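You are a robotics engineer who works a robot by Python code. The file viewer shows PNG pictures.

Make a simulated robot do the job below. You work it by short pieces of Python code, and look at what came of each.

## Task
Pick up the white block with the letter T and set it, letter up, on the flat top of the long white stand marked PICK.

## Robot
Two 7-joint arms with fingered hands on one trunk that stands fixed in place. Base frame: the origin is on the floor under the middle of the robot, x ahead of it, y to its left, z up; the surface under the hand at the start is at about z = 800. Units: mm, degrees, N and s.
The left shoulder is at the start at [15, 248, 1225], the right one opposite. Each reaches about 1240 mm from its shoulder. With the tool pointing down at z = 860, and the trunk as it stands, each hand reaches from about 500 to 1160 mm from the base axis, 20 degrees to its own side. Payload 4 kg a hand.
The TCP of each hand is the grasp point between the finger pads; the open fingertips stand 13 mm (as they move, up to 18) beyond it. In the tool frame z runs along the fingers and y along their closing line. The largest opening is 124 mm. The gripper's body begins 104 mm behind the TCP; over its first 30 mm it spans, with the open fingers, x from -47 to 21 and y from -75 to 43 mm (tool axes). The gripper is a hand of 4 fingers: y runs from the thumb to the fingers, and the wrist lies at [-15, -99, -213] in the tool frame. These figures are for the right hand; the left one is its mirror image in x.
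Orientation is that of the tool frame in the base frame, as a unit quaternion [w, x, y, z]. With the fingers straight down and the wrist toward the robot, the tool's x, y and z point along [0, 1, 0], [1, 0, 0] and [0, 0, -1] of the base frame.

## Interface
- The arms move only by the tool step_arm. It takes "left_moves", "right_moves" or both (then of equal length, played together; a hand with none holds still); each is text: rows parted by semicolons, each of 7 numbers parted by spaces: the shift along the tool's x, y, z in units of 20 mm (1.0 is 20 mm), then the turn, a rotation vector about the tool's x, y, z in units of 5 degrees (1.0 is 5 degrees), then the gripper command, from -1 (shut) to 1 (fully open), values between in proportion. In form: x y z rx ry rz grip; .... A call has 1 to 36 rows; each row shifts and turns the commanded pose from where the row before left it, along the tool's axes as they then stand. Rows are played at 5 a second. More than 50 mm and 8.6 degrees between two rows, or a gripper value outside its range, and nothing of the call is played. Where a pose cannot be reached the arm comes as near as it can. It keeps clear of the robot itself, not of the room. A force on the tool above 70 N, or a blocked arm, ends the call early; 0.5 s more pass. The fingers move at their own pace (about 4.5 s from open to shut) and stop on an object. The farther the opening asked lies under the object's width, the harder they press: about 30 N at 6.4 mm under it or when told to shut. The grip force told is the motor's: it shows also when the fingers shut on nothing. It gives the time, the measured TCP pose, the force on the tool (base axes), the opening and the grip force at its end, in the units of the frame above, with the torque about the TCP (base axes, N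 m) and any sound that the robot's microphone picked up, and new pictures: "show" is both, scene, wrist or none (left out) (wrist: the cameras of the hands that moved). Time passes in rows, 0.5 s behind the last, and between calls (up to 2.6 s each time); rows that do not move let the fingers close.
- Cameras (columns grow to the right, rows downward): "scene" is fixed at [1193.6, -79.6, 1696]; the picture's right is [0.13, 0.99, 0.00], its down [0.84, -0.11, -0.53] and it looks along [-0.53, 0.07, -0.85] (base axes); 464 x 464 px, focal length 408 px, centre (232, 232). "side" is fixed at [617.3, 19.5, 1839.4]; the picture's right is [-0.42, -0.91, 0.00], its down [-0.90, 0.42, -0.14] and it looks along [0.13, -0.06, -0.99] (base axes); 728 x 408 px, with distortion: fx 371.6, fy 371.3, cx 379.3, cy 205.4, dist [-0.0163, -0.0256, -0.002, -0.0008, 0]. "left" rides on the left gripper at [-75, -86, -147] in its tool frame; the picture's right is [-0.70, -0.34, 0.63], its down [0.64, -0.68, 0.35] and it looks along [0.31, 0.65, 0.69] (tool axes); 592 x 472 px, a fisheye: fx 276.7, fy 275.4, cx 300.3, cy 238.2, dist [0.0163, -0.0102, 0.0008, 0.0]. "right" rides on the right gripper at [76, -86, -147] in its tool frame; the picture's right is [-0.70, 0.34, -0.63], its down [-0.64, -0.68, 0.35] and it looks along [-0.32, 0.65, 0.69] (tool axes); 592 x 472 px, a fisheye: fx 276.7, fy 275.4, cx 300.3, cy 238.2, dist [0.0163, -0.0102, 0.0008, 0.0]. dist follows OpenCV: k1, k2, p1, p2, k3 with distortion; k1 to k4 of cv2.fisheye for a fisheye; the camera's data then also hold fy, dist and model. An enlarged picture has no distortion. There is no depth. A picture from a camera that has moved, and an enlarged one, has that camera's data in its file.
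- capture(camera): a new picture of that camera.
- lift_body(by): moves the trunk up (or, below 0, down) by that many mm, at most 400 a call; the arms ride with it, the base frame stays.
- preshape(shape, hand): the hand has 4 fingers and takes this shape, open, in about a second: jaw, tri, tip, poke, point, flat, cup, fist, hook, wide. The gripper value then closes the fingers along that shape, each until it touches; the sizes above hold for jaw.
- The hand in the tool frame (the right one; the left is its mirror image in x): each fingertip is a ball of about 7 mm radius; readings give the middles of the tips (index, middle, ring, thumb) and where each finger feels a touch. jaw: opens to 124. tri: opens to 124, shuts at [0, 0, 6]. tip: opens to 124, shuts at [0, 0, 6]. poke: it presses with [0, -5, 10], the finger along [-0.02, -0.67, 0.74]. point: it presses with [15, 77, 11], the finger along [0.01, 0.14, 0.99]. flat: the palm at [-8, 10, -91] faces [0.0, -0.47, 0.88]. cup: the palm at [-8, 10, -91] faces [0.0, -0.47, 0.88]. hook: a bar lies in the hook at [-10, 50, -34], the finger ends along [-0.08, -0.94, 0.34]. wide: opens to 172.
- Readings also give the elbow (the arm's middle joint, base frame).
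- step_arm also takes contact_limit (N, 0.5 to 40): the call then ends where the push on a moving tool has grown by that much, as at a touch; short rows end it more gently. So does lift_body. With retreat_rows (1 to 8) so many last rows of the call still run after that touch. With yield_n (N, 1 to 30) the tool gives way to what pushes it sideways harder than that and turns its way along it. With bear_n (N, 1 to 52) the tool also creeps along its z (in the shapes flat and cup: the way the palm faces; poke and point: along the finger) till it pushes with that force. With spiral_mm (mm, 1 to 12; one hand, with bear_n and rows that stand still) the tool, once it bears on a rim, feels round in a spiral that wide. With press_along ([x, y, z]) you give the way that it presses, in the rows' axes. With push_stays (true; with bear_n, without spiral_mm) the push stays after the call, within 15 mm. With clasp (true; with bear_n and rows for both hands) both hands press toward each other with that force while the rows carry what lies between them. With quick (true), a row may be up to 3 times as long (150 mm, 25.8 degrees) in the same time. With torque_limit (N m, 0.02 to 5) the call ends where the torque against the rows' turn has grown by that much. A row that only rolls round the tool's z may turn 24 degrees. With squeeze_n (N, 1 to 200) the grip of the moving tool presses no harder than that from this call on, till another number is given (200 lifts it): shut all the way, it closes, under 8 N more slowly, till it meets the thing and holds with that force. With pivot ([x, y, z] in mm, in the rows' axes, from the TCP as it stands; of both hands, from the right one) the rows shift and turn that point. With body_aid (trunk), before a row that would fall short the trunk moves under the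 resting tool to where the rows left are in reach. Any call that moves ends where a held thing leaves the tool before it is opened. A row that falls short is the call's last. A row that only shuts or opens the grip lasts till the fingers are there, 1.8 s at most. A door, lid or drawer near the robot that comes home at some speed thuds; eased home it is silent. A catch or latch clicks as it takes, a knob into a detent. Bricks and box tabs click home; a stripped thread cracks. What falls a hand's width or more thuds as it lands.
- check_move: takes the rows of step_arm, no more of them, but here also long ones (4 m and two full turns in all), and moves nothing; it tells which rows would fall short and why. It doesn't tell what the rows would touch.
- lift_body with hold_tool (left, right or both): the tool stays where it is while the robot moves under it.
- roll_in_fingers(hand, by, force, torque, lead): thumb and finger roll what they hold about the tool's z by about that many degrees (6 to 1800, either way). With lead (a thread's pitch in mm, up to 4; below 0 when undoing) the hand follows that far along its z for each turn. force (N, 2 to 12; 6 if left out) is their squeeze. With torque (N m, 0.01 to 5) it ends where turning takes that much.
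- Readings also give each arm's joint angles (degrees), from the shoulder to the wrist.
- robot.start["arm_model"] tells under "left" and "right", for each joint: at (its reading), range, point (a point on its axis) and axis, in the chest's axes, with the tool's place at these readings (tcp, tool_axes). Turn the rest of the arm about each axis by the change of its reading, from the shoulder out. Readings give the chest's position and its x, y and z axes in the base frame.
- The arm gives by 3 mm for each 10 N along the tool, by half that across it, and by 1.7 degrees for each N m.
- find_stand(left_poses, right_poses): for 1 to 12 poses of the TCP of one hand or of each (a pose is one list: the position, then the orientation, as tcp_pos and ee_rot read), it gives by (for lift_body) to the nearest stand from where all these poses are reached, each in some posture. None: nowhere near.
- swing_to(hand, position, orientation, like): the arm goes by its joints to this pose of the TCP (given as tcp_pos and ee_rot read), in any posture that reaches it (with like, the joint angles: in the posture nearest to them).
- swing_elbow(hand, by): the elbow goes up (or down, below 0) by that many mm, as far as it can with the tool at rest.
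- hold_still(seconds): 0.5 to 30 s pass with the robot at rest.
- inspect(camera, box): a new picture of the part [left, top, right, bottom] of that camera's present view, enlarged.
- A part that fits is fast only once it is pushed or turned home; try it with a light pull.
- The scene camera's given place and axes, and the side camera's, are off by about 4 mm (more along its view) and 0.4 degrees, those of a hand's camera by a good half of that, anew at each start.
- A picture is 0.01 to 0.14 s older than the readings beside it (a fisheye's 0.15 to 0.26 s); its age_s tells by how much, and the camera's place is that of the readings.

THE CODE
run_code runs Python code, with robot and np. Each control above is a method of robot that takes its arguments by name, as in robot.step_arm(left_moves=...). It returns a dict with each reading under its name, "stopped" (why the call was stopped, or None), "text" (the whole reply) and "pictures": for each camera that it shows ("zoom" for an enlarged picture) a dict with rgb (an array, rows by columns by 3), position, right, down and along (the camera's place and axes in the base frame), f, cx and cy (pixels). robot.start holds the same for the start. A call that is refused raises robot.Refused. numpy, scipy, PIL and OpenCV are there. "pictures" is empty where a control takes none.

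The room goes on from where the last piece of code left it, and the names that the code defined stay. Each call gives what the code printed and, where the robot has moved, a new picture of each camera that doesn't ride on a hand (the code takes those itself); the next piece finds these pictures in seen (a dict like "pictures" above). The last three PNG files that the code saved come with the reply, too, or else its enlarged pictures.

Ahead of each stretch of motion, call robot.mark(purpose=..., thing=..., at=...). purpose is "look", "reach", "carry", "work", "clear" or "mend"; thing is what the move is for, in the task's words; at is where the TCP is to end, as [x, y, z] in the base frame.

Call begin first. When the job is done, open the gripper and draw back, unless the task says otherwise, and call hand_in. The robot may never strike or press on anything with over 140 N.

Request:
begin()

```text
The code runs in /workdir/runs/start0.
t: 0.0
left_tcp_pos: [820.1, 327.7, 1015.4]
left_ee_rot: [-0.001, 0.707, 0.707, 0.0]
left_wrist_force: [0.4, 0.4, 0.6]
left_moment: [-0.03, -0.03, -0.02]
left_gripper_width: 123.6
left_grip_force: 0.0
left_shape: jaw
left_fingertips: [[-8.1, 69.4, 5.0], [9.7, 69.6, 4.5], [25.9, 69.7, -0.9], [0.7, -68.6, 1.1]]
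left_joint angles: [45.6, 22.6, -10.8, 98.9, 23.9, -100.9, 13.6]
left_elbow: [378.5, 441.4, 901.3]
right_tcp_pos: [618.9, -379.9, 1038.0]
right_ee_rot: [-0.001, 0.707, 0.707, 0.0]
right_wrist_force: [-0.1, 0.5, 0.1]
right_moment: [0.01, 0.02, 0.01]
right_gripper_width: 124.0
right_grip_force: 0.1
right_shape: jaw
right_fingertips: [[8.0, 69.0, 4.9], [-9.1, 68.5, 4.3], [-25.9, 69.9, 0.0], [0.0, -69.0, 1.0]]
right_joint angles: [45.4, 65.2, -31.6, 125.8, 56.3, -86.8, 45.3]
right_elbow: [201.0, -710.1, 1077.3]
trunk travel left (down, up): [-382.0, 96.0]
chest position: [-18.6, -2.8, 1224.2]
chest axes: [[0.9996, -0.0002, -0.028], [0.0002, 1.0, 0.0015], [0.028, -0.0015, 0.9996]]
at 0 s; pictures: scene, side
```

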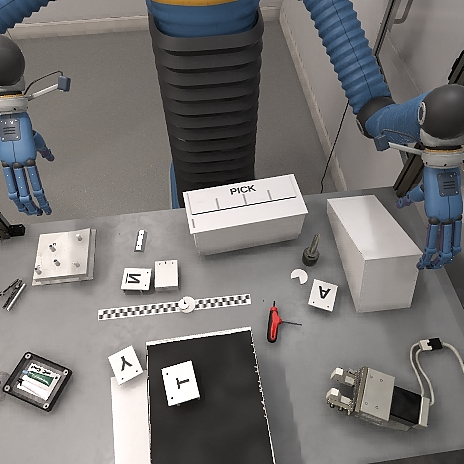

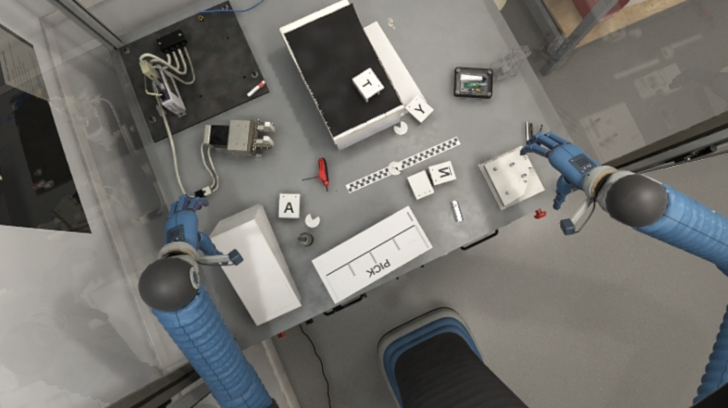

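```python
from PIL import Image
import cv2
print(robot.start.keys())
for k,v in robot.start['pictures'].items():
    print(k,{a:b for a,b in v.items() if a!='rgb'})
def zoom(cam,box,name):
    r=robot.inspect(camera=cam,box=box)
    p=r['pictures']['zoom']
    Image.fromarray(p['rgb']).save(name)
    print(name,p['rgb'].shape,{a:b for a,b in p.items() if a!='rgb'})
    return p
z1=zoom('scene',[140,345,220,425],'z1.png')
z2=zoom('side',[330,50,405,120],'z2.png')
z3=zoom('scene',[170,150,320,275],'z3.png')
```

```text
dict_keys(['stopped', 'text', 't', 'left_tcp_pos', 'left_ee_rot', 'left_wrist_force', 'left_moment', 'left_gripper_width', 'left_grip_force', 'left_shape', 'left_fingertips', 'left_joint angles', 'left_elbow', 'right_tcp_pos', 'right_ee_rot', 'right_wrist_force', 'right_moment', 'right_gripper_width', 'right_grip_force', 'right_shape', 'right_fingertips', 'right_joint angles', 'right_elbow', 'trunk travel left (down, up)', 'chest position', 'chest axes', 'pictures', 'arm_model'])
scene {'position': array([1193.6,  -79.6, 1696. ]), 'right': array([0.13  , 0.9915, 0.    ]), 'down': array([ 0.8391, -0.11  , -0.5327]), 'along': array([-0.5282,  0.0693, -0.8463]), 'f': 407.5, 'cx': 232.0, 'cy': 232.0, 'age_s': 0.024}
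right {'position': array([ 533.1, -305.7, 1184.8]), 'right': array([ 0.3376, -0.6977,  0.6318]), 'down': array([-0.6822, -0.6438, -0.3464]), 'along': array([ 0.6485, -0.3141, -0.6935]), 'f': 276.7, 'cx': 300.3, 'cy': 238.2, 'fy': 275.4, 'dist': array([ 0.0163, -0.0102,  0.0008,  0.    ]), 'model': 'fisheye', 'age_s': 0.23}
left {'position': array([ 733.5,  252.5, 1160.5]), 'right': array([-0.3375, -0.6952, -0.6347]), 'down': array([-0.6823,  0.6451, -0.3439]), 'along': array([ 0.6485,  0.3169, -0.6921]), 'f': 276.7, 'cx': 300.3, 'cy': 238.2, 'fy': 275.4, 'dist': array([ 0.0163, -0.0102,  0.0008,  0.    ]), 'model': 'fisheye', 'age_s': 0.213}
side {'position': array([ 617.3,   19.5, 1839.4]), 'right': array([-0.4238, -0.9058,  0.    ]), 'down': array([-0.897 ,  0.4197, -0.1386]), 'along': array([ 0.1255, -0.0587, -0.9904]), 'f': 371.6, 'cx': 379.3, 'cy': 205.4, 'fy': 371.3, 'dist': array([-0.0163, -0.0256, -0.002 , -0.0008,  0.    ]), 'model': 'radial', 'age_s': 0.05}
z1.png (464, 464, 3) {'position': array([1193.6,  -79.6, 1696. ]), 'right': array([0.13  , 0.9915, 0.    ]), 'down': array([ 0.8391, -0.11  , -0.5327]), 'along': array([-0.5282,  0.0693, -0.8463]), 'f': 2363.8, 'cx': 533.6, 'cy': -655.4, 'age_s': 0.024}
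z2.png (409, 728, 3) {'position': array([ 617.3,   19.5, 1839.4]), 'right': array([-0.4238, -0.9058,  0.    ]), 'down': array([-0.897 ,  0.4197, -0.1386]), 'along': array([ 0.1255, -0.0587, -0.9904]), 'f': 2159.2, 'cx': 432.4, 'cy': 904.6, 'age_s': 0.05}
z3.png (464, 464, 3) {'position': array([1193.6,  -79.6, 1696. ]), 'right': array([0.13  , 0.9915, 0.    ]), 'down': array([ 0.8391, -0.11  , -0.5327]), 'along': array([-0.5282,  0.0693, -0.8463]), 'f': 1260.7, 'cx': 191.8, 'cy': 292.3, 'age_s': 0.024}
at 0 s; pictures: z1.png, z2.png, z3.png
```

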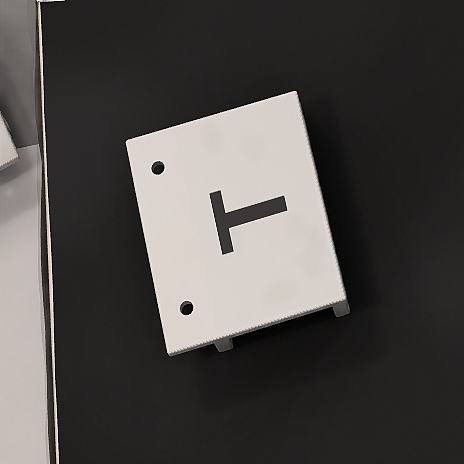

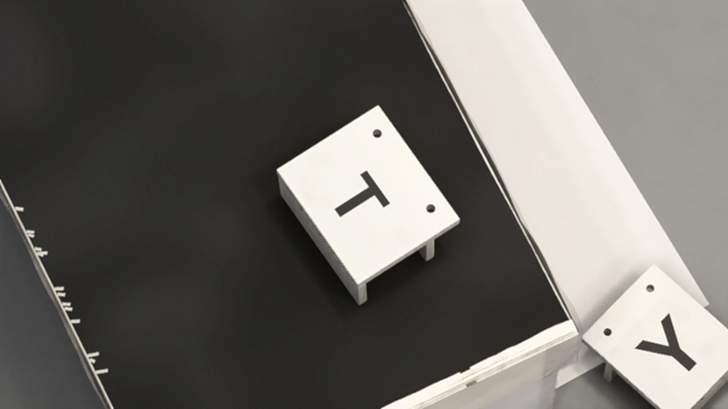

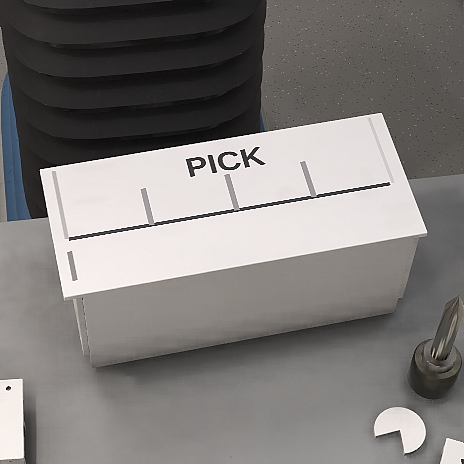

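```python
z4=zoom('side',[300,195,445,315],'z4.png')
Image.fromarray(robot.start['pictures']['right']['rgb']).save('r.png')
Image.fromarray(robot.start['pictures']['left']['rgb']).save('l.png')
def ray(p,u,v):
    fy=p.get('fy',p['f'])
    x=(u-p['cx'])/p['f']; y=(v-p['cy'])/fy
    if 'dist' in p:
        K=np.array([[p['f'],0,p['cx']],[0,fy,p['cy']],[0,0,1]])
        pt=np.array([[[u,v]]],float)
        if p['model']=='fisheye': x,y=cv2.fisheye.undistortPoints(pt,K,np.array(p['dist']))[0,0]
        else: x,y=cv2.undistortPoints(pt,K,np.array(p['dist']))[0,0]
    d=np.array(p['right'])*x+np.array(p['down'])*y+np.array(p['along'])
    return np.array(p['position'],float),d/np.linalg.norm(d)
def tri(*rays):
    A=np.zeros((3,3));b=np.zeros(3)
    for o,d in rays:
        M=np.eye(3)-np.outer(d,d);A+=M;b+=M@o
    P=np.linalg.solve(A,b)
    return P,[round(float(np.linalg.norm(np.cross(P-o,d))),1) for o,d in rays]
def onz(r,z):
    o,d=r; return o+d*(z-o[2])/d[2]
np.set_printoptions(precision=1,suppress=True)
a=[(126,140),(296.5,91),(346,298),(168,353)]
b=[(459.5,220),(359,284),(277,169.5),(378,105.5)]
C=[]
for p,q in zip(a,b):
    P,e=tri(ray(z1,*p),ray(z2,*q));C.append(P);print(P,e)
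C=np.array(C);print([np.linalg.norm(C[i]-C[(i+1)%4]) for i in range(4)],C.mean(0))
```

```text
z4.png (409, 728, 3) {'position': array([ 617.3,   19.5, 1839.4]), 'right': array([-0.4238, -0.9058,  0.    ]), 'down': array([-0.897 ,  0.4197, -0.1386]), 'along': array([ 0.1255, -0.0587, -0.9904]), 'f': 1260.0, 'cx': 386.9, 'cy': 35.1, 'age_s': 0.05}
[ 998.4 -176.4  947.3] [4.4, 4.4]
[ 990.3 -123.7  947.2] [3.8, 3.8]
[1053.1 -113.5  947.6] [4.0, 4.0]
[1061.6 -166.5  947.8] [4.4, 4.4]
[np.float64(53.336259941965665), np.float64(63.6665319270279), np.float64(53.662434947073905), np.float64(63.90304555370023)] [1025.8 -145.   947.5]
at 0 s; pictures: z4.png, r.png, l.png
```

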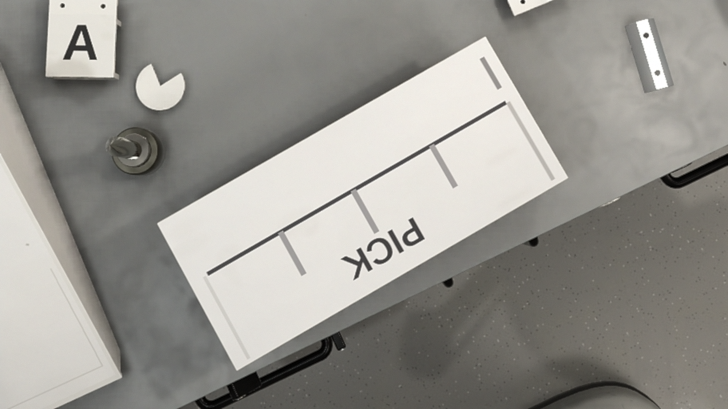

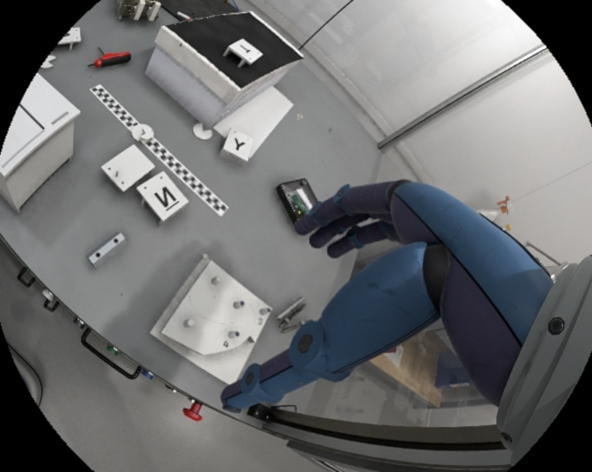

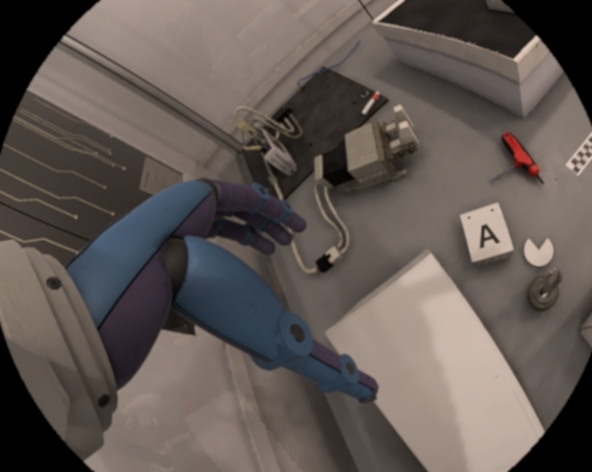

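```python
a=[(40,169),(381.5,113),(427,233),(63.5,297.5)]
b=[(568,177),(237,370),(157.5,224),(485.5,37)]
S=[]
for p,q in zip(a,b):
    P,e=tri(ray(z3,*p),ray(z4,*q));S.append(P);print(P,e)
S=np.array(S);print([np.linalg.norm(S[i]-S[(i+1)%4]) for i in range(4)],S.mean(0))
z5=zoom('right',[215,25,275,80],'z5.png')
z6=zoom('right',[130,0,320,170],'z6.png')
z7=zoom('right',[0,50,130,220],'z7.png')
print(robot.start['arm_model'])
```

```text
[ 583.5 -113.9  920.7] [4.1, 4.1]
[560.7 160.  919.1] [3.4, 3.4]
[678.7 170.1 917.4] [3.6, 3.6]
[ 701.4 -104.7  918.3] [4.3, 4.3]
[np.float64(274.8679537545009), np.float64(118.46942361168668), np.float64(275.7422798378714), np.float64(118.26531159864412)] [631.1  27.9 918.9]
z5.png (592, 592, 3) {'position': array([ 533.1, -305.7, 1184.8]), 'right': array([ 0.3, -0.7,  0.6]), 'down': array([-0.7, -0.6, -0.3]), 'along': array([ 0.6, -0.3, -0.7]), 'f': 1619.7, 'cx': 705.5, 'cy': 1637.7, 'age_s': 0.23}
z6.png (592, 592, 3) {'position': array([ 533.1, -305.7, 1184.8]), 'right': array([ 0.3, -0.7,  0.6]), 'down': array([-0.7, -0.6, -0.3]), 'along': array([ 0.6, -0.3, -0.7]), 'f': 500.8, 'cx': 527.6, 'cy': 718.6, 'age_s': 0.23}
z7.png (592, 592, 3) {'position': array([ 533.1, -305.7, 1184.8]), 'right': array([ 0.3, -0.7,  0.6]), 'down': array([-0.7, -0.6, -0.3]), 'along': array([ 0.6, -0.3, -0.7]), 'f': 286.2, 'cx': 613.4, 'cy': 613.4, 'age_s': 0.23}
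{'left': {'at': [45.57, 22.63, -10.77, 98.87, 23.93, -100.93, 13.57], 'range': [[-66.0, 170.0], [-23.0, 147.0], [-147.0, 147.0], [2.0, 144.0], [-164.0, 164.0], [-115.0, 115.0], [-172.0, 172.0]], 'point': [[34.6, 164.6, 1.7], [34.6, 249.9, 1.6], [137.9, 309.7, -98.9], [405.8, 443.1, -309.3], [529.9, 420.9, -214.3], [734.0, 346.3, 29.3], [768.5, 346.2, -13.6]], 'axis': [[0.0, -1.0, 0.0015], [0.6969, 0.001, 0.7172], [-0.662, -0.3837, 0.6439], [0.1408, -0.9074, -0.396], [-0.6254, 0.2286, -0.7461], [-0.1826, -0.9724, -0.1449], [-0.6263, 0.0014, 0.7796]], 'slides': [False, False, False, False, False, False, False], 'tcp': [839.7, 330.9, -180.7], 'tool_axes': [[-0.0003, 1.0, -0.0021], [0.9995, 0.0004, 0.031], [0.031, -0.0021, -0.9995]]}, 'right': {'at': [45.38, 65.25, -31.56, 125.83, 56.3, -86.77, 45.25], 'range': [[-66.0, 170.0], [-23.0, 147.0], [-147.0, 147.0], [2.0, 144.0], [-164.0, 164.0], [-115.0, 115.0], [-172.0, 172.0]], 'point': [[34.6, -160.9, 2.2], [34.6, -246.2, 2.3], [81.3, -388.0, -43.1], [224.4, -710.7, -139.1], [342.9, -623.9, -81.2], [533.4, -392.2, 47.6], [567.8, -392.3, 4.7]], 'axis': [[0.0, -1.0, 0.0015], [-0.6993, -0.001, -0.7148], [0.2992, -0.9086, -0.2914], [-0.1871, -0.3554, 0.9158], [0.5834, 0.7099, 0.3946], [0.5537, -0.7031, 0.4461], [0.6261, -0.0016, -0.7797]], 'slides': [False, False, False, False, False, False, False], 'tcp': [638.9, -377.6, -162.5], 'tool_axes': [[0.0, 1.0, -0.0021], [0.9995, 0.0, 0.0308], [0.0308, -0.0021, -0.9995]]}}
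at 0 s; pictures: z5.png, z6.png, z7.png
```

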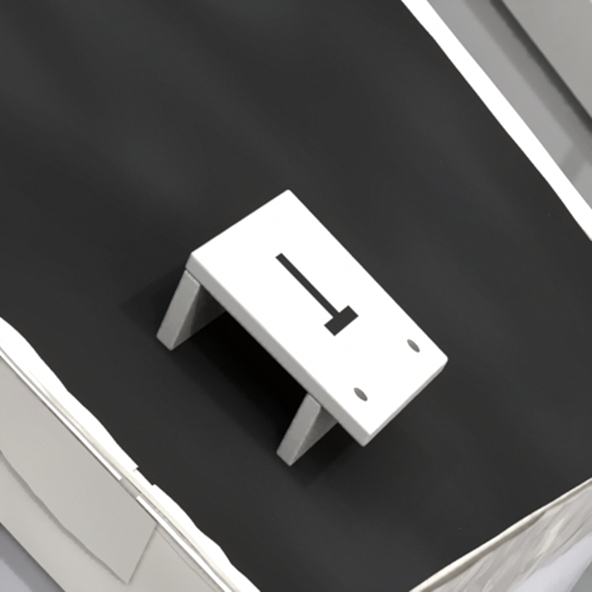

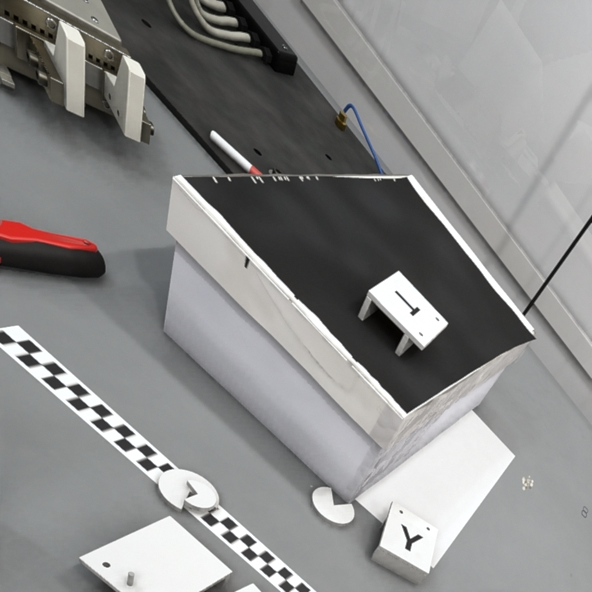

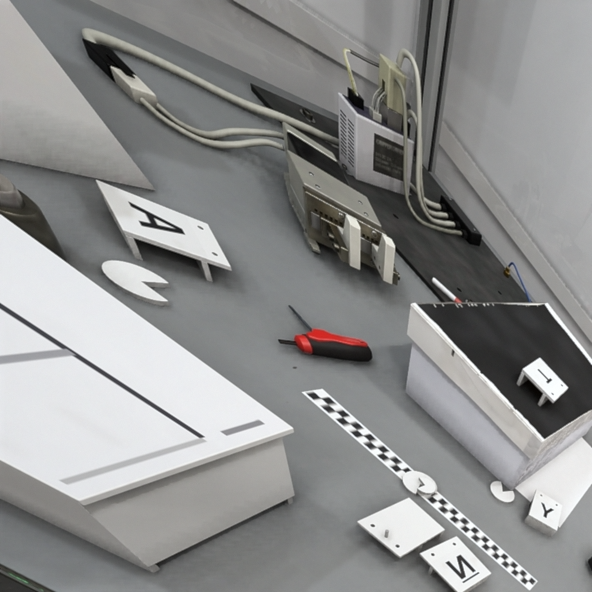

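```python
a=[(126,140),(296.5,91),(346,298),(168,353)]
b=[(459.5,220),(359,284),(277,169.5),(378,105.5)]
c=[(370,435),(191,253),(289,189.5),(448.5,358)]
C=[]
for p,q,s in zip(a,b,c):
    P,e=tri(ray(z1,*p),ray(z2,*q),ray(z5,*s));C.append(P);print(P,e, tri(ray(z1,*p),ray(z5,*s)), tri(ray(z2,*q),ray(z5,*s)))
C=np.array(C);print([np.linalg.norm(C[i]-C[(i+1)%4]) for i in range(4)],C.mean(0))
# near face plane
e1=C[1]-C[0];e1[2]=0;e1/=np.linalg.norm(e1); n=np.array([e1[1],-e1[0],0]);print(e1*100,n*100)
for nm,uv in dict(c0=(370,435),c0b=(364,446),c1=(191,253),c1b=(186,268),w1o=(156.5,335),w1i=(170,350),w2i=(277,452),w2o=(290,466),w2ti=(309,393),w2to=(321,405)).items():
    o,d=ray(z5,*uv);P=o+d*((C[0]-o)@n)/(d@n);print(nm,P,round((P-C[0])@e1,1))
print('stand')
print(tri(ray(z3,40,169),ray(z4,568,177),ray(z7,80,501)))
print(tri(ray(z3,63.5,297.5),ray(z4,485.5,37),ray(z7,293,430)))
z8=zoom('scene',[140,320,280,464],'z8.png')
z9=zoom('scene',[195,165,275,225],'z9.png')
z10=zoom('right',[0,70,85,170],'z10.png')
```

```text
[ 998.  -175.9  943.6] [5.4, 3.9, 2.7] (array([ 995.8, -177.9,  943.7]), [3.6, 3.6]) (array([1001.4, -173. ,  940.3]), [0.5, 0.5])
[ 989.6 -122.8  943.9] [4.9, 3.3, 3.0] (array([ 987.4, -124.5,  943.7]), [3.5, 3.5]) (array([ 992.3, -119.9,  941.3]), [1.2, 1.2])
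[1052.8 -112.7  944.2] [5.0, 3.6, 2.7] (array([1050.6, -114.5,  944. ]), [3.4, 3.4]) (array([1056. , -109.7,  941.4]), [0.8, 0.8])
[1061.4 -165.9  944.2] [5.5, 3.8, 2.7] (array([1059.3, -167.8,  944.2]), [3.6, 3.6]) (array([1064.8, -163. ,  941.2]), [0.4, 0.4])
[np.float64(53.77876111016037), np.float64(63.99809290471648), np.float64(53.8780792944782), np.float64(64.17179412256549)] [1025.4 -144.3  944. ]
[-15.6  98.8   0. ] [98.8 15.6  0. ]
c0 [ 997.6 -173.7  942. ] 2.3
c0b [ 997.6 -173.7  938.7] 2.3
c1 [ 989.1 -120.   942.3] 56.6
c1b [ 989.2 -120.3  938.5] 56.3
w1o [ 989.2 -120.3  919.8] 56.3
w1i [ 989.8 -124.4  919.5] 52.2
w2i [ 994.9 -156.6  920. ] 19.6
w2o [ 995.6 -160.8  919.7] 15.3
w2ti [ 995.  -156.8  938.2] 19.4
w2to [ 995.5 -160.5  938.2] 15.6
stand
(array([ 580.4, -114.2,  916.2]), [4.2, 5.1, 2.8])
(array([ 698.9, -104.4,  913.7]), [4.9, 4.8, 3.1])
z8.png (464, 464, 3) {'position': array([1193.6,  -79.6, 1696. ]), 'right': array([0.1, 1. , 0. ]), 'down': array([ 0.8, -0.1, -0.5]), 'along': array([-0.5,  0.1, -0.8]), 'f': 1313.2, 'cx': 302.9, 'cy': -283.6, 'age_s': 0.024}
z9.png (464, 464, 3) {'position': array([1193.6,  -79.6, 1696. ]), 'right': array([0.1, 1. , 0. ]), 'down': array([ 0.8, -0.1, -0.5]), 'along': array([-0.5,  0.1, -0.8]), 'f': 2363.8, 'cx': 214.6, 'cy': 446.6, 'age_s': 0.024}
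z10.png (592, 592, 3) {'position': array([ 533.1, -305.7, 1184.8]), 'right': array([ 0.3, -0.7,  0.6]), 'down': array([-0.7, -0.6, -0.3]), 'along': array([ 0.6, -0.3, -0.7]), 'f': 324.4, 'cx': 695.4, 'cy': 695.4, 'age_s': 0.23}
at 0 s; pictures: z8.png, z9.png, z10.png
```

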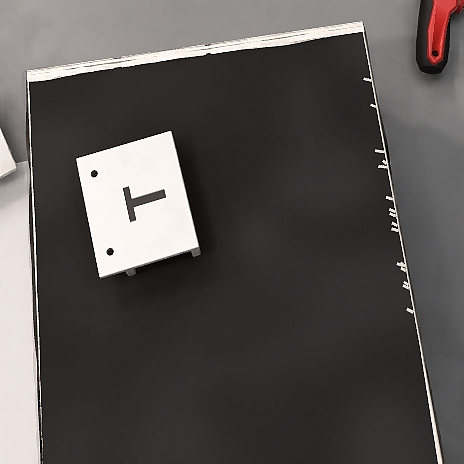

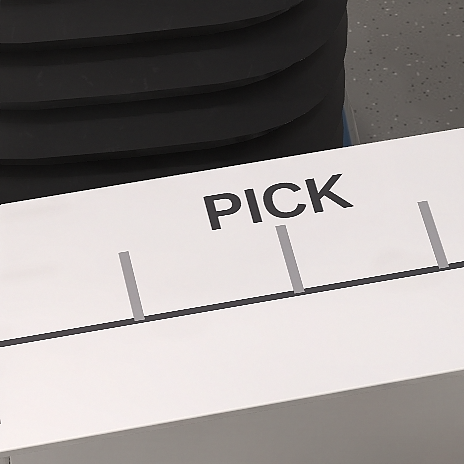

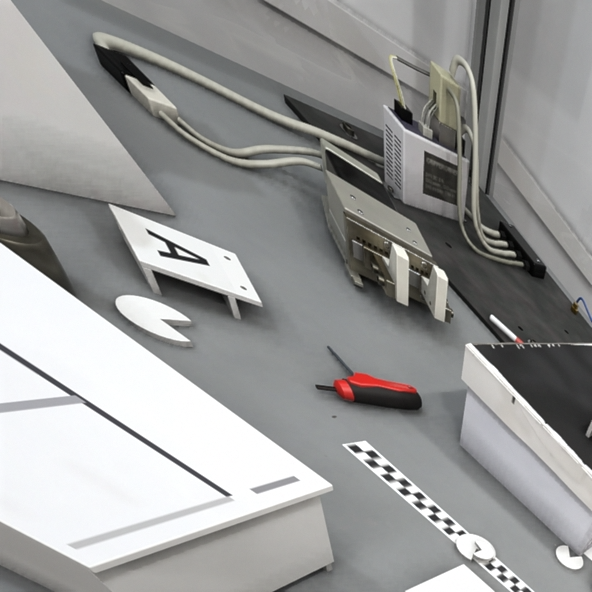

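```python
from scipy.spatial.transform import Rotation as Rot, Slerp
def q2R(q): return Rot.from_quat([q[1],q[2],q[3],q[0]])
def R2q(R): q=R.as_quat(); return [q[3],q[0],q[1],q[2]]
R0=Rot.from_matrix(np.array([[0,1,0],[1,0,0],[0,0,-1]]).T)
def yawR(a): return Rot.from_euler('z',a,degrees=True)*R0
def rows(p,R,poses):
    out=[];p=np.array(p,float)
    for P,Q,g in poses:
        d=R.inv().apply(np.array(P)-p)/20; w=(R.inv()*Q).as_rotvec(degrees=True)/5
        out.append(' '.join('%.4f'%x for x in [*d,*w,g])); p=np.array(P,float);R=Q
    return '; '.join(out)
from math import comb
def path(ctrl,Ra,Rb,ga,gb,n):
    ctrl=np.array(ctrl,float);m=len(ctrl)-1
    u=np.linspace(0,1,400);B=sum(comb(m,i)*(u**i*(1-u)**(m-i))[:,None]*ctrl[i] for i in range(m+1))
    L=np.r_[0,np.cumsum(np.linalg.norm(np.diff(B,axis=0),axis=1))];L/=L[-1]
    sl=Slerp([0,1],Rot.concatenate([Ra,Rb]));out=[]
    for k in range(1,n+1):
        t=k/n;s=t*t*(3-2*t)
        out.append((np.array([np.interp(s,L,B[:,j]) for j in range(3)]),sl(s),ga+(gb-ga)*s))
    return out
def st(r): return np.array(r['right_tcp_pos'],float),q2R(r['right_ee_rot'])
def show(r):
    print(r['stopped'],r['t'])
    for k in r:
        if k.startswith('right') or 'sound' in k: print(k,r[k])
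p,R=st(robot.start)
G=np.array([1025.4,-143.5,0])+e1*6
pre=np.array([G[0],G[1],1005.])
P1=path([p,[G[0]-60,G[1]-35,1050],pre],R,yawR(9),1,0.55,18)
m1=rows(p,R,P1)
print(robot.check_move(right_moves=m1)['text'])
full=P1+[([G[0],G[1],946],yawR(9),0),([G[0],G[1],1000],yawR(9),0),([630,25,990],yawR(5),0),([630,25,940],yawR(5),0),([630,25,1040],yawR(5),0)]
print(robot.check_move(right_moves=rows(p,R,full))['text'])
print(np.array([x[0] for x in P1]))
```

```text
every row is in reach
right fingertips at the last pose, as now bent (base frame): [[1090.0, -119.0, 1002.0], [1093.0, -135.0, 1002.0], [1096.0, -152.0, 1007.0], [955.0, -148.0, 1006.0]]
every row is in reach
right fingertips at the last pose, as now bent (base frame): [[697.0, 39.0, 1036.0], [698.0, 22.0, 1036.0], [701.0, 5.0, 1041.0], [560.0, 19.0, 1040.0]]
[[ 622.5 -377.7 1038.1]
 [ 632.9 -371.5 1038.5]
 [ 649.2 -361.7 1039. ]
 [ 670.5 -349.  1039.5]
 [ 696.  -333.7 1040. ]
 [ 724.9 -316.3 1040.4]
 [ 756.3 -297.5 1040.5]
 [ 789.4 -277.7 1040.3]
 [ 823.3 -257.4 1039.5]
 [ 857.3 -237.1 1038.1]
 [ 890.4 -217.3 1036. ]
 [ 921.7 -198.6 1033. ]
 [ 950.4 -181.4 1029. ]
 [ 975.6 -166.4 1024.2]
 [ 996.4 -154.1 1018.4]
 [1011.9 -144.9 1012.4]
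 [1021.3 -139.4 1007.2]
 [1024.5 -137.6 1005. ]]
at 0 s; pictures: scene, side
```

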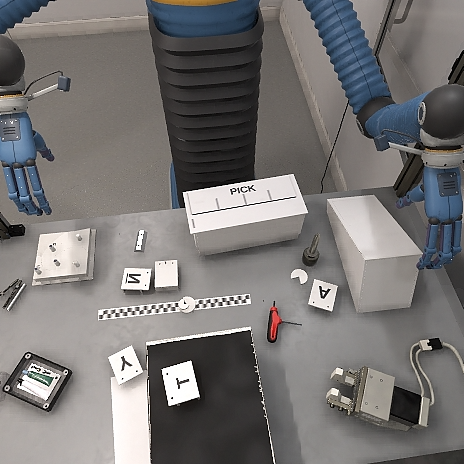

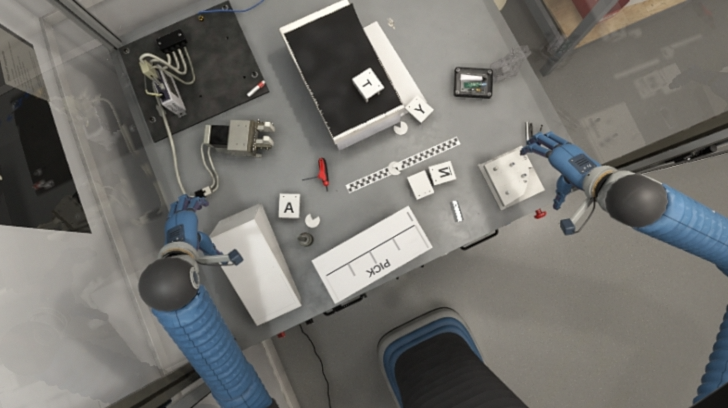

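```python
za=zoom('scene',[0,170,90,260],'za.png')
zb=zoom('side',[500,90,728,250],'zb.png')
zc=zoom('right',[200,330,480,472],'zc.png')
sc=robot.start['pictures']['scene'];sd=robot.start['pictures']['side'];rc=robot.start['pictures']['right']
for uv in [(22,232),(10,238),(0,215)]: print(onz(ray(sc,*uv),800))
for uv in [(260,411),(300,425),(400,425),(490,430),(400,445)]: print(uv,onz(ray(rc,*uv),800),ray(rc,*uv)[1]*100)
for uv in [(620,160),(728,120),(728,145)]: print(uv,[onz(ray(sd,*uv),z) for z in (800,1000,1200,1300)])
```

```text
za.png (464, 464, 3) {'position': array([1193.6,  -79.6, 1696. ]), 'right': array([0.1, 1. , 0. ]), 'down': array([ 0.8, -0.1, -0.5]), 'along': array([-0.5,  0.1, -0.8]), 'f': 2101.1, 'cx': 1196.1, 'cy': 319.6, 'age_s': 0.024}
zb.png (409, 728, 3) {'position': array([ 617.3,   19.5, 1839.4]), 'right': array([-0.4, -0.9,  0. ]), 'down': array([-0.9,  0.4, -0.1]), 'along': array([ 0.1, -0.1, -1. ]), 'f': 904.7, 'cx': -229.5, 'cy': 293.2, 'age_s': 0.05}
zc.png (592, 592, 3) {'position': array([ 533.1, -305.7, 1184.8]), 'right': array([ 0.3, -0.7,  0.6]), 'down': array([-0.7, -0.6, -0.3]), 'along': array([ 0.6, -0.3, -0.7]), 'f': 369.7, 'cx': 189.2, 'cy': -31.7, 'age_s': 0.23}
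[ 563.5 -547.2  800. ]
[ 578.2 -575.2  800. ]
[ 500.8 -613.   800. ]
(260, 411) [ 568.2 -548.7  800. ] [  7.7 -53.2 -84.3]
(300, 425) [ 573.7 -633.8  800. ] [  8.  -64.7 -75.9]
(400, 425) [ 655.6 -947.2  800. ] [ 16.2 -84.6 -50.8]
(490, 430) [  802.1 -1913.7   800. ] [ 16.1 -96.  -23. ]
(400, 445) [ 605.4 -971.8  800. ] [  9.4 -86.2 -49.8]
(620, 160) [array([ 572. , -733.4,  800. ]), array([ 580.7, -588.5, 1000. ]), array([ 589.4, -443.6, 1200. ]), array([ 593.8, -371.2, 1300. ])]
(728, 120) [array([  533.7, -1119. ,   800. ]), array([ 549.8, -900. , 1000. ]), array([ 565.9, -680.9, 1200. ]), array([ 573.9, -571.4, 1300. ])]
(728, 145) [array([  467.3, -1073.7,   800. ]), array([ 496.2, -863.3, 1000. ]), array([ 525.1, -653. , 1200. ]), array([ 539.5, -547.8, 1300. ])]
at 0 s; pictures: za.png, zb.png, zc.png
```

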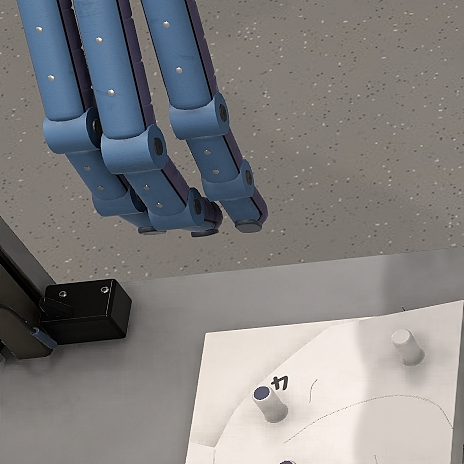

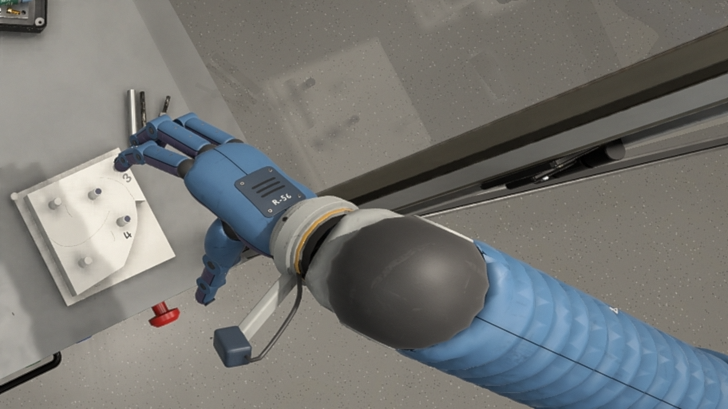

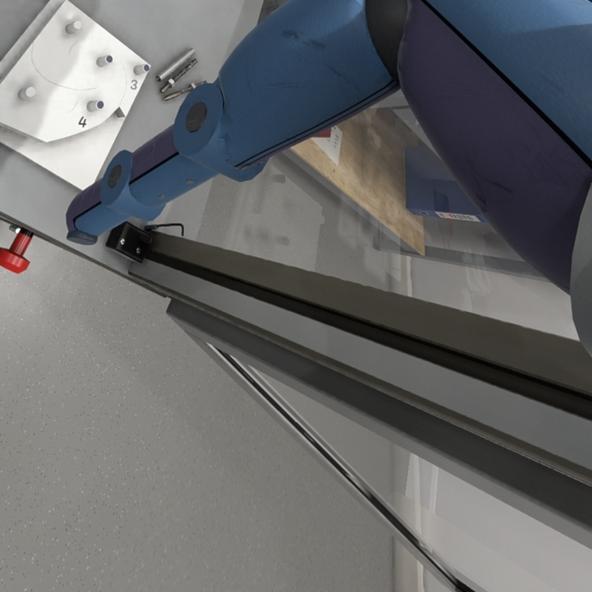

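```python
def clear(PP,post=np.array([515,-580.])):
    sh=np.array([16,-249,1225.]);out=[]
    for P,Q,g in PP:
        w=P+Q.apply([-15,-99,-213]);d=w-sh;L=np.linalg.norm(d);u=d/L
        a=(521**2-481**2+L*L)/(2*L);h=np.sqrt(521**2-a*a)
        o=np.cross(u,[0,0,1]);o/=np.linalg.norm(o)
        e=sh+a*u+h*o*0.93
        dd=min(np.linalg.norm((A+(B-A)*t)[:2]-post) for A,B in((sh,e),(e,w)) for t in np.linspace(0,1,50))
        out.append(round(dd))
    return out
print(clear(P1))
for c in ([760,-200,1050],[720,-170,1050],[700,-140,1050]):
    PP=path([p,c,[G[0]-30,G[1],1045],pre],R,yawR(9),1,0.55,20);print(c,clear(PP))
```

```text
[127, 124, 118, 111, 103, 94, 87, 81, 78, 79, 84, 93, 108, 129, 151, 170, 182, 186]
[760, -200, 1050] [129, 128, 126, 123, 118, 112, 105, 98, 92, 88, 86, 88, 94, 106, 123, 143, 161, 175, 184, 186]
[720, -170, 1050] [129, 130, 130, 129, 125, 119, 112, 104, 97, 91, 89, 90, 95, 107, 124, 143, 161, 175, 184, 186]
[700, -140, 1050] [129, 131, 132, 132, 130, 125, 117, 108, 100, 94, 91, 92, 97, 109, 125, 144, 161, 175, 184, 186]
at 0 s; pictures: none, as the robot has not moved
```

```python
for uv in [(128,276),(140,258),(165,236),(170,298),(166,313)]: print(uv,onz(ray(zc,*uv),800))
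def ony(r,y): o,d=r; return o+d*(y-o[1])/d[1]
for uv in [(570,340),(590,395),(590,420),(590,470),(590,520),(590,560),(450,590),(300,430)]: print(uv,ony(ray(zc,*uv),-590),ony(ray(zc,*uv),-640))
for uv in [(725,28),(725,70),(725,100),(725,120),(620,155),(540,185)]: print(uv,ony(ray(zb,*uv),-590),ony(ray(zb,*uv),-640))
for uv in [(52,353),(18,360),(55,285),(127,338)]: print(uv,onz(ray(za,*uv),800))
print(np.linalg.norm(onz(ray(zb,640,300),1200)-onz(ray(zb,590,408),1200)))
```

```text
(128, 276) [ 541.9 -565.8  800. ]
(140, 258) [ 558.4 -571.9  800. ]
(165, 236) [ 584.8 -592.5  800. ]
(170, 298) [ 541.5 -622.4  800. ]
(166, 313) [ 529.9 -622.9  800. ]
(570, 340) [ 585.6 -590.  1118.6] [ 594.9 -640.  1107. ]
(590, 395) [ 568.7 -590.  1120.8] [ 575.  -640.  1109.5]
(590, 420) [ 560.8 -590.  1118.7] [ 565.7 -640.  1107.1]
(590, 470) [ 546.1 -590.  1114.8] [ 548.4 -640.  1102.5]
(590, 520) [ 532.6 -590.  1111.3] [ 532.5 -640.  1098.3]
(590, 560) [ 522.6 -590.  1108.6] [ 520.8 -640.  1095.2]
(450, 590) [ 493.9 -590.  1059.8] [ 487.  -640.  1037.8]
(300, 430) [ 511.2 -590.   984.1] [ 507.3 -640.   948.9]
(725, 28) [ 585.9 -590.  1330.4] [ 583.3 -640.  1288.7]
(725, 70) [ 562.6 -590.  1318.1] [ 558.1 -640.  1275.3]
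(725, 100) [ 545.5 -590.  1309. ] [ 539.6 -640.  1265.4]
(725, 120) [ 533.8 -590.  1302.7] [ 527.  -640.  1258.7]
(620, 155) [ 532.5 -590.  1232.5] [ 525.5 -640.  1182.7]
(540, 185) [ 528.8 -590.  1164.4] [ 521.5 -640.  1109. ]
(52, 353) [ 579.7 -574.7  800. ]
(18, 360) [ 581.7 -590.9  800. ]
(55, 285) [ 538.2 -579.6  800. ]
(127, 338) [ 575.5 -538.8  800. ]
88.77006674481008
at 0 s; pictures: none, as the robot has not moved
```

```python
pre=np.array([G[0],G[1],990.])
P1=path([p,[740,-200,1045],[G[0]-20,G[1],1045],pre],R,yawR(9),1,0.5,20)
robot.mark(purpose='reach',thing='white block with the letter T',at=[float(G[0]),float(G[1]),946.])
r=robot.step_arm(right_moves=rows(p,R,P1),show='wrist');show(r)
w=robot.capture(camera='right')['pictures']['right']
Image.fromarray(w['rgb']).save('w.png')
def proj(p,P):
    d=np.array(P)-p['position'];x=np.array([d@p['right'],d@p['down'],d@p['along']])
    fy=p.get('fy',p['f']);K=np.array([[p['f'],0,p['cx']],[0,fy,p['cy']],[0,0,1]])
    if p.get('model')=='fisheye': return cv2.fisheye.projectPoints(x.reshape(1,1,3),np.zeros(3),np.zeros(3),K,np.array(p['dist']))[0].ravel()
    return cv2.projectPoints(x.reshape(1,1,3),np.zeros(3),np.zeros(3),K,np.array(p.get('dist',np.zeros(5))))[0].ravel()
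u,v=proj(w,C.mean(0))
y1=zoom('right',[int(u-70),int(v-60),int(u+80),int(v+90)],'y1.png')
```

```text
None 5.1
right_tcp_pos [1023.8, -137.3, 992.6]
right_ee_rot [0.001, 0.649, 0.761, -0.001]
right_wrist_force [-0.2, 0.8, -0.5]
right_moment [-0.03, 0.03, 0.02]
right_gripper_width 94.3
right_grip_force 0.0
right_shape jaw
right_fingertips [[8.1, 54.1, 5.0], [-8.8, 53.7, 5.0], [-24.8, 54.2, 0.3], [0.3, -55.4, 3.9]]
right_joint angles [72.8, 16.7, -49.5, 58.5, 41.9, -72.8, 20.5]
right_elbow [505.3, -372.3, 1085.7]
right joints allow a turn about the tool's z of [90.0, -70.0]
y1.png (592, 592, 3) {'position': array([ 925.2,  -75.3, 1138.1]), 'right': array([ 0.4, -0.6,  0.6]), 'down': array([-0.6, -0.7, -0.3]), 'along': array([ 0.7, -0.2, -0.7]), 'f': 883.7, 'cx': 451.9, 'cy': -44.6, 'age_s': 0.211}
at 5 s; pictures: scene, side, w.png, y1.png
```

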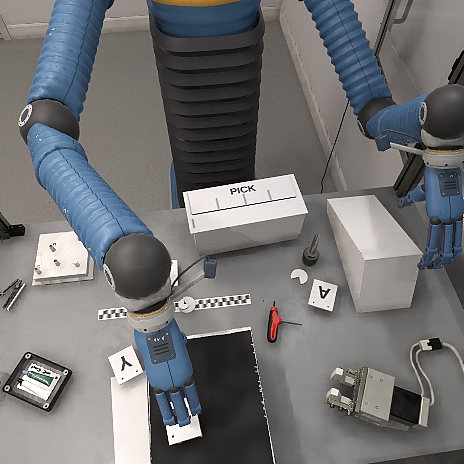

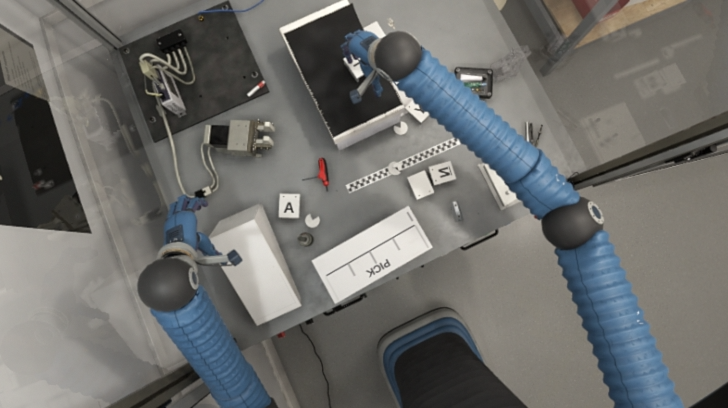

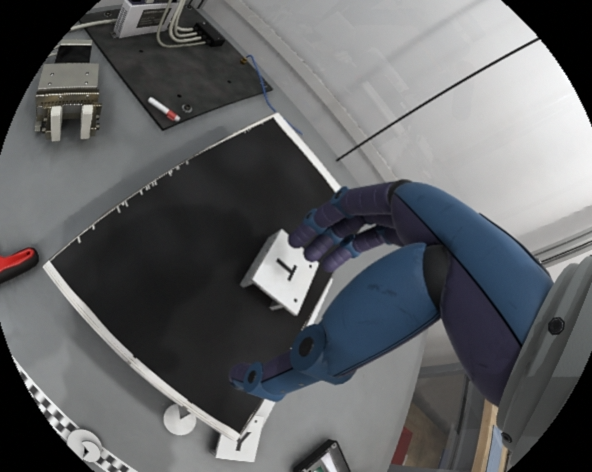

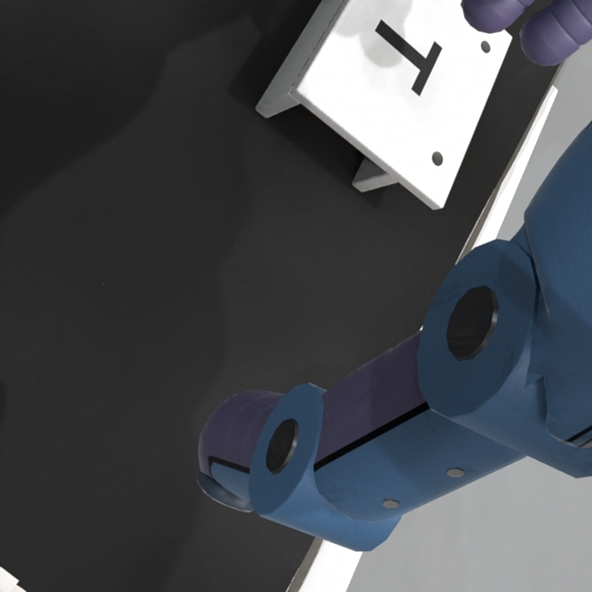

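```python
print(r['text'])
Image.fromarray(r['pictures']['right']['rgb']).save('w0.png')
y1=zoom('right',[228,218,338,328],'y1.png')
y2=zoom('scene',[145,384,225,464],'y2.png')
w2=robot.capture(camera='right');print(w2['text'])
w2=w2['pictures']['right']
def blob(im):
    m=im[225:320,238:322].min(2)>170;ys,xs=np.nonzero(m);return m.sum(),xs.mean(),ys.mean()
print(blob(r['pictures']['right']['rgb']),blob(w['rgb']),blob(w2['rgb']))
```

```text
t: 5.1
left_tcp_pos: [817.9, 329.7, 1015.0]
left_ee_rot: [-0.001, 0.707, 0.707, 0.0]
left_wrist_force: [0.6, -0.3, -0.9]
left_moment: [0.0, 0.02, -0.04]
left_gripper_width: 123.6
left_grip_force: 0.0
left_shape: jaw
left_fingertips: [[-8.1, 69.4, 5.0], [9.7, 69.6, 4.5], [25.9, 69.7, -0.9], [0.7, -68.6, 1.1]]
left_joint angles: [45.6, 22.7, -10.8, 99.2, 23.9, -101.2, 13.6]
left_elbow: [378.5, 441.4, 901.3]
right_tcp_pos: [1023.8, -137.3, 992.6]
right_ee_rot: [0.001, 0.649, 0.761, -0.001]
right_wrist_force: [-0.2, 0.8, -0.5]
right_moment: [-0.03, 0.03, 0.02]
right_gripper_width: 94.3
right_grip_force: 0.0
right_shape: jaw
right_fingertips: [[8.1, 54.1, 5.0], [-8.8, 53.7, 5.0], [-24.8, 54.2, 0.3], [0.3, -55.4, 3.9]]
right_joint angles: [72.8, 16.7, -49.5, 58.5, 41.9, -72.8, 20.5]
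right_elbow: [505.3, -372.3, 1085.7]
right joints allow a turn about the tool's z of: [90.0, -70.0]
trunk travel left (down, up): [-382.0, 96.0]
chest position: [-18.4, 0.2, 1224.3]
chest axes: [[0.9996, 0.0, -0.03], [0.0, 1.0, -0.0008], [0.03, 0.0008, 0.9996]]
y1.png (592, 592, 3) {'position': array([ 925.2,  -75.3, 1138.1]), 'right': array([ 0.4, -0.6,  0.6]), 'down': array([-0.6, -0.7, -0.3]), 'along': array([ 0.7, -0.2, -0.7]), 'f': 1407.8, 'cx': 391.0, 'cy': 105.5, 'age_s': 0.211}
y2.png (464, 464, 3) {'position': array([1193.6,  -79.6, 1696. ]), 'right': array([0.1, 1. , 0. ]), 'down': array([ 0.8, -0.1, -0.5]), 'along': array([-0.5,  0.1, -0.8]), 'f': 2363.8, 'cx': 504.6, 'cy': -881.6, 'age_s': 0.038}
taken
(np.int64(2731), np.float64(48.67960454046137), np.float64(50.100695715855)) (np.int64(2723), np.float64(48.634594197576206), np.float64(50.0852001468968)) (np.int64(2832), np.float64(48.684322033898304), np.float64(50.030367231638415))
at 5 s; pictures: w0.png, y1.png, y2.png
```

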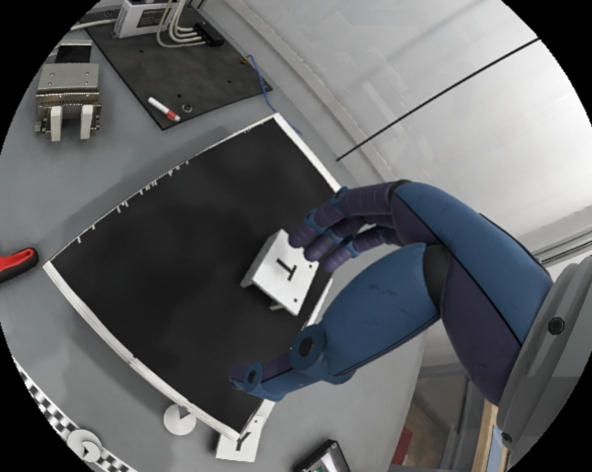

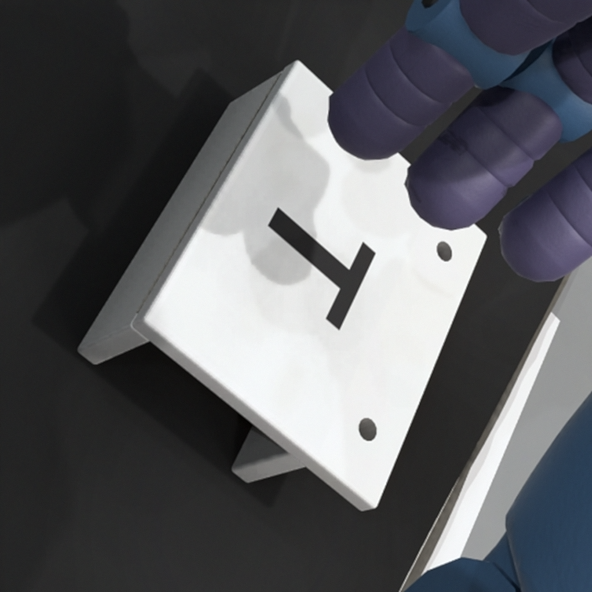

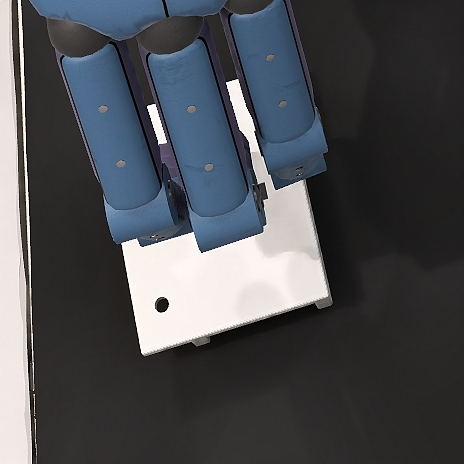

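```python
c=[(378,506),(143,319),(298,60),(487,235)]
for z in (940,942,944):
    D=np.array([onz(ray(y1,*uv),z) for uv in c]);print(z,D,[round(np.linalg.norm(D[i]-D[(i+1)%4]),1) for i in range(4)],D.mean(0))
print('yaw',[np.degrees(np.arctan2(*(D[j]-D[i])[1::-1])) for i,j in((0,3),(1,2),(0,1),(3,2))])
print(tri(ray(y1,298,60),ray(y2,329,294)),tri(ray(y1,487,235),ray(y2,142,353)))
print('scene shift',onz(ray(y2,329,294),943)-onz(ray(z1,346,298),943),onz(ray(y2,142,353),943)-onz(ray(z1,168,353),943))
r=robot.hold_still(seconds=0.5);print(r['t'])
y3=zoom('right',[228,218,338,328],'y3.png')
y4=zoom('side',[320,25,395,100],'y4.png')
g=lambda p:cv2.cvtColor(p['rgb'],cv2.COLOR_RGB2GRAY).astype(np.float32)[200:540,50:400]
print(cv2.phaseCorrelate(g(y1),g(y3)))
```

```text
940 [[1055.8 -179.2  940. ]
 [1047.1 -124.5  940. ]
 [1111.7 -115.   940. ]
 [1120.  -169.3  940. ]] [np.float64(55.4), np.float64(65.3), np.float64(54.9), np.float64(65.0)] [1083.7 -147.   940. ]
942 [[1054.5 -178.1  942. ]
 [1045.8 -124.   942. ]
 [1109.8 -114.6  942. ]
 [1118.1 -168.3  942. ]] [np.float64(54.8), np.float64(64.7), np.float64(54.3), np.float64(64.3)] [1082.1 -146.3  942. ]
944 [[1053.2 -177.1  944. ]
 [1044.6 -123.5  944. ]
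 [1107.9 -114.2  944. ]
 [1116.1 -167.4  944. ]] [np.float64(54.3), np.float64(64.0), np.float64(53.7), np.float64(63.6)] [1080.5 -145.5  944. ]
yaw [np.float64(8.77525400409574), np.float64(8.303854643880177), np.float64(99.10313746562261), np.float64(98.70909899816102)]
(array([1111.9, -117.5,  939.6]), [2.4, 2.4]) (array([1120.4, -171.8,  939.3]), [2.2, 2.2])
scene shift [60.3 -1.9  0. ] [59.9 -2.   0. ]
5.6
y3.png (592, 592, 3) {'position': array([ 925.4,  -75.5, 1137.9]), 'right': array([ 0.4, -0.6,  0.6]), 'down': array([-0.6, -0.7, -0.3]), 'along': array([ 0.7, -0.2, -0.7]), 'f': 1407.8, 'cx': 391.0, 'cy': 105.5, 'age_s': 0.22}
y4.png (409, 728, 3) {'position': array([ 617.3,   19.5, 1839.4]), 'right': array([-0.4, -0.9,  0. ]), 'down': array([-0.9,  0.4, -0.1]), 'along': array([ 0.1, -0.1, -1. ]), 'f': 2008.1, 'cx': 481.7, 'cy': 978.3, 'age_s': 0.039}
((-0.5500795180940088, 5.363696690971011), 0.050725572491869514)
at 6 s; pictures: scene, side, y3.png, y4.png
```

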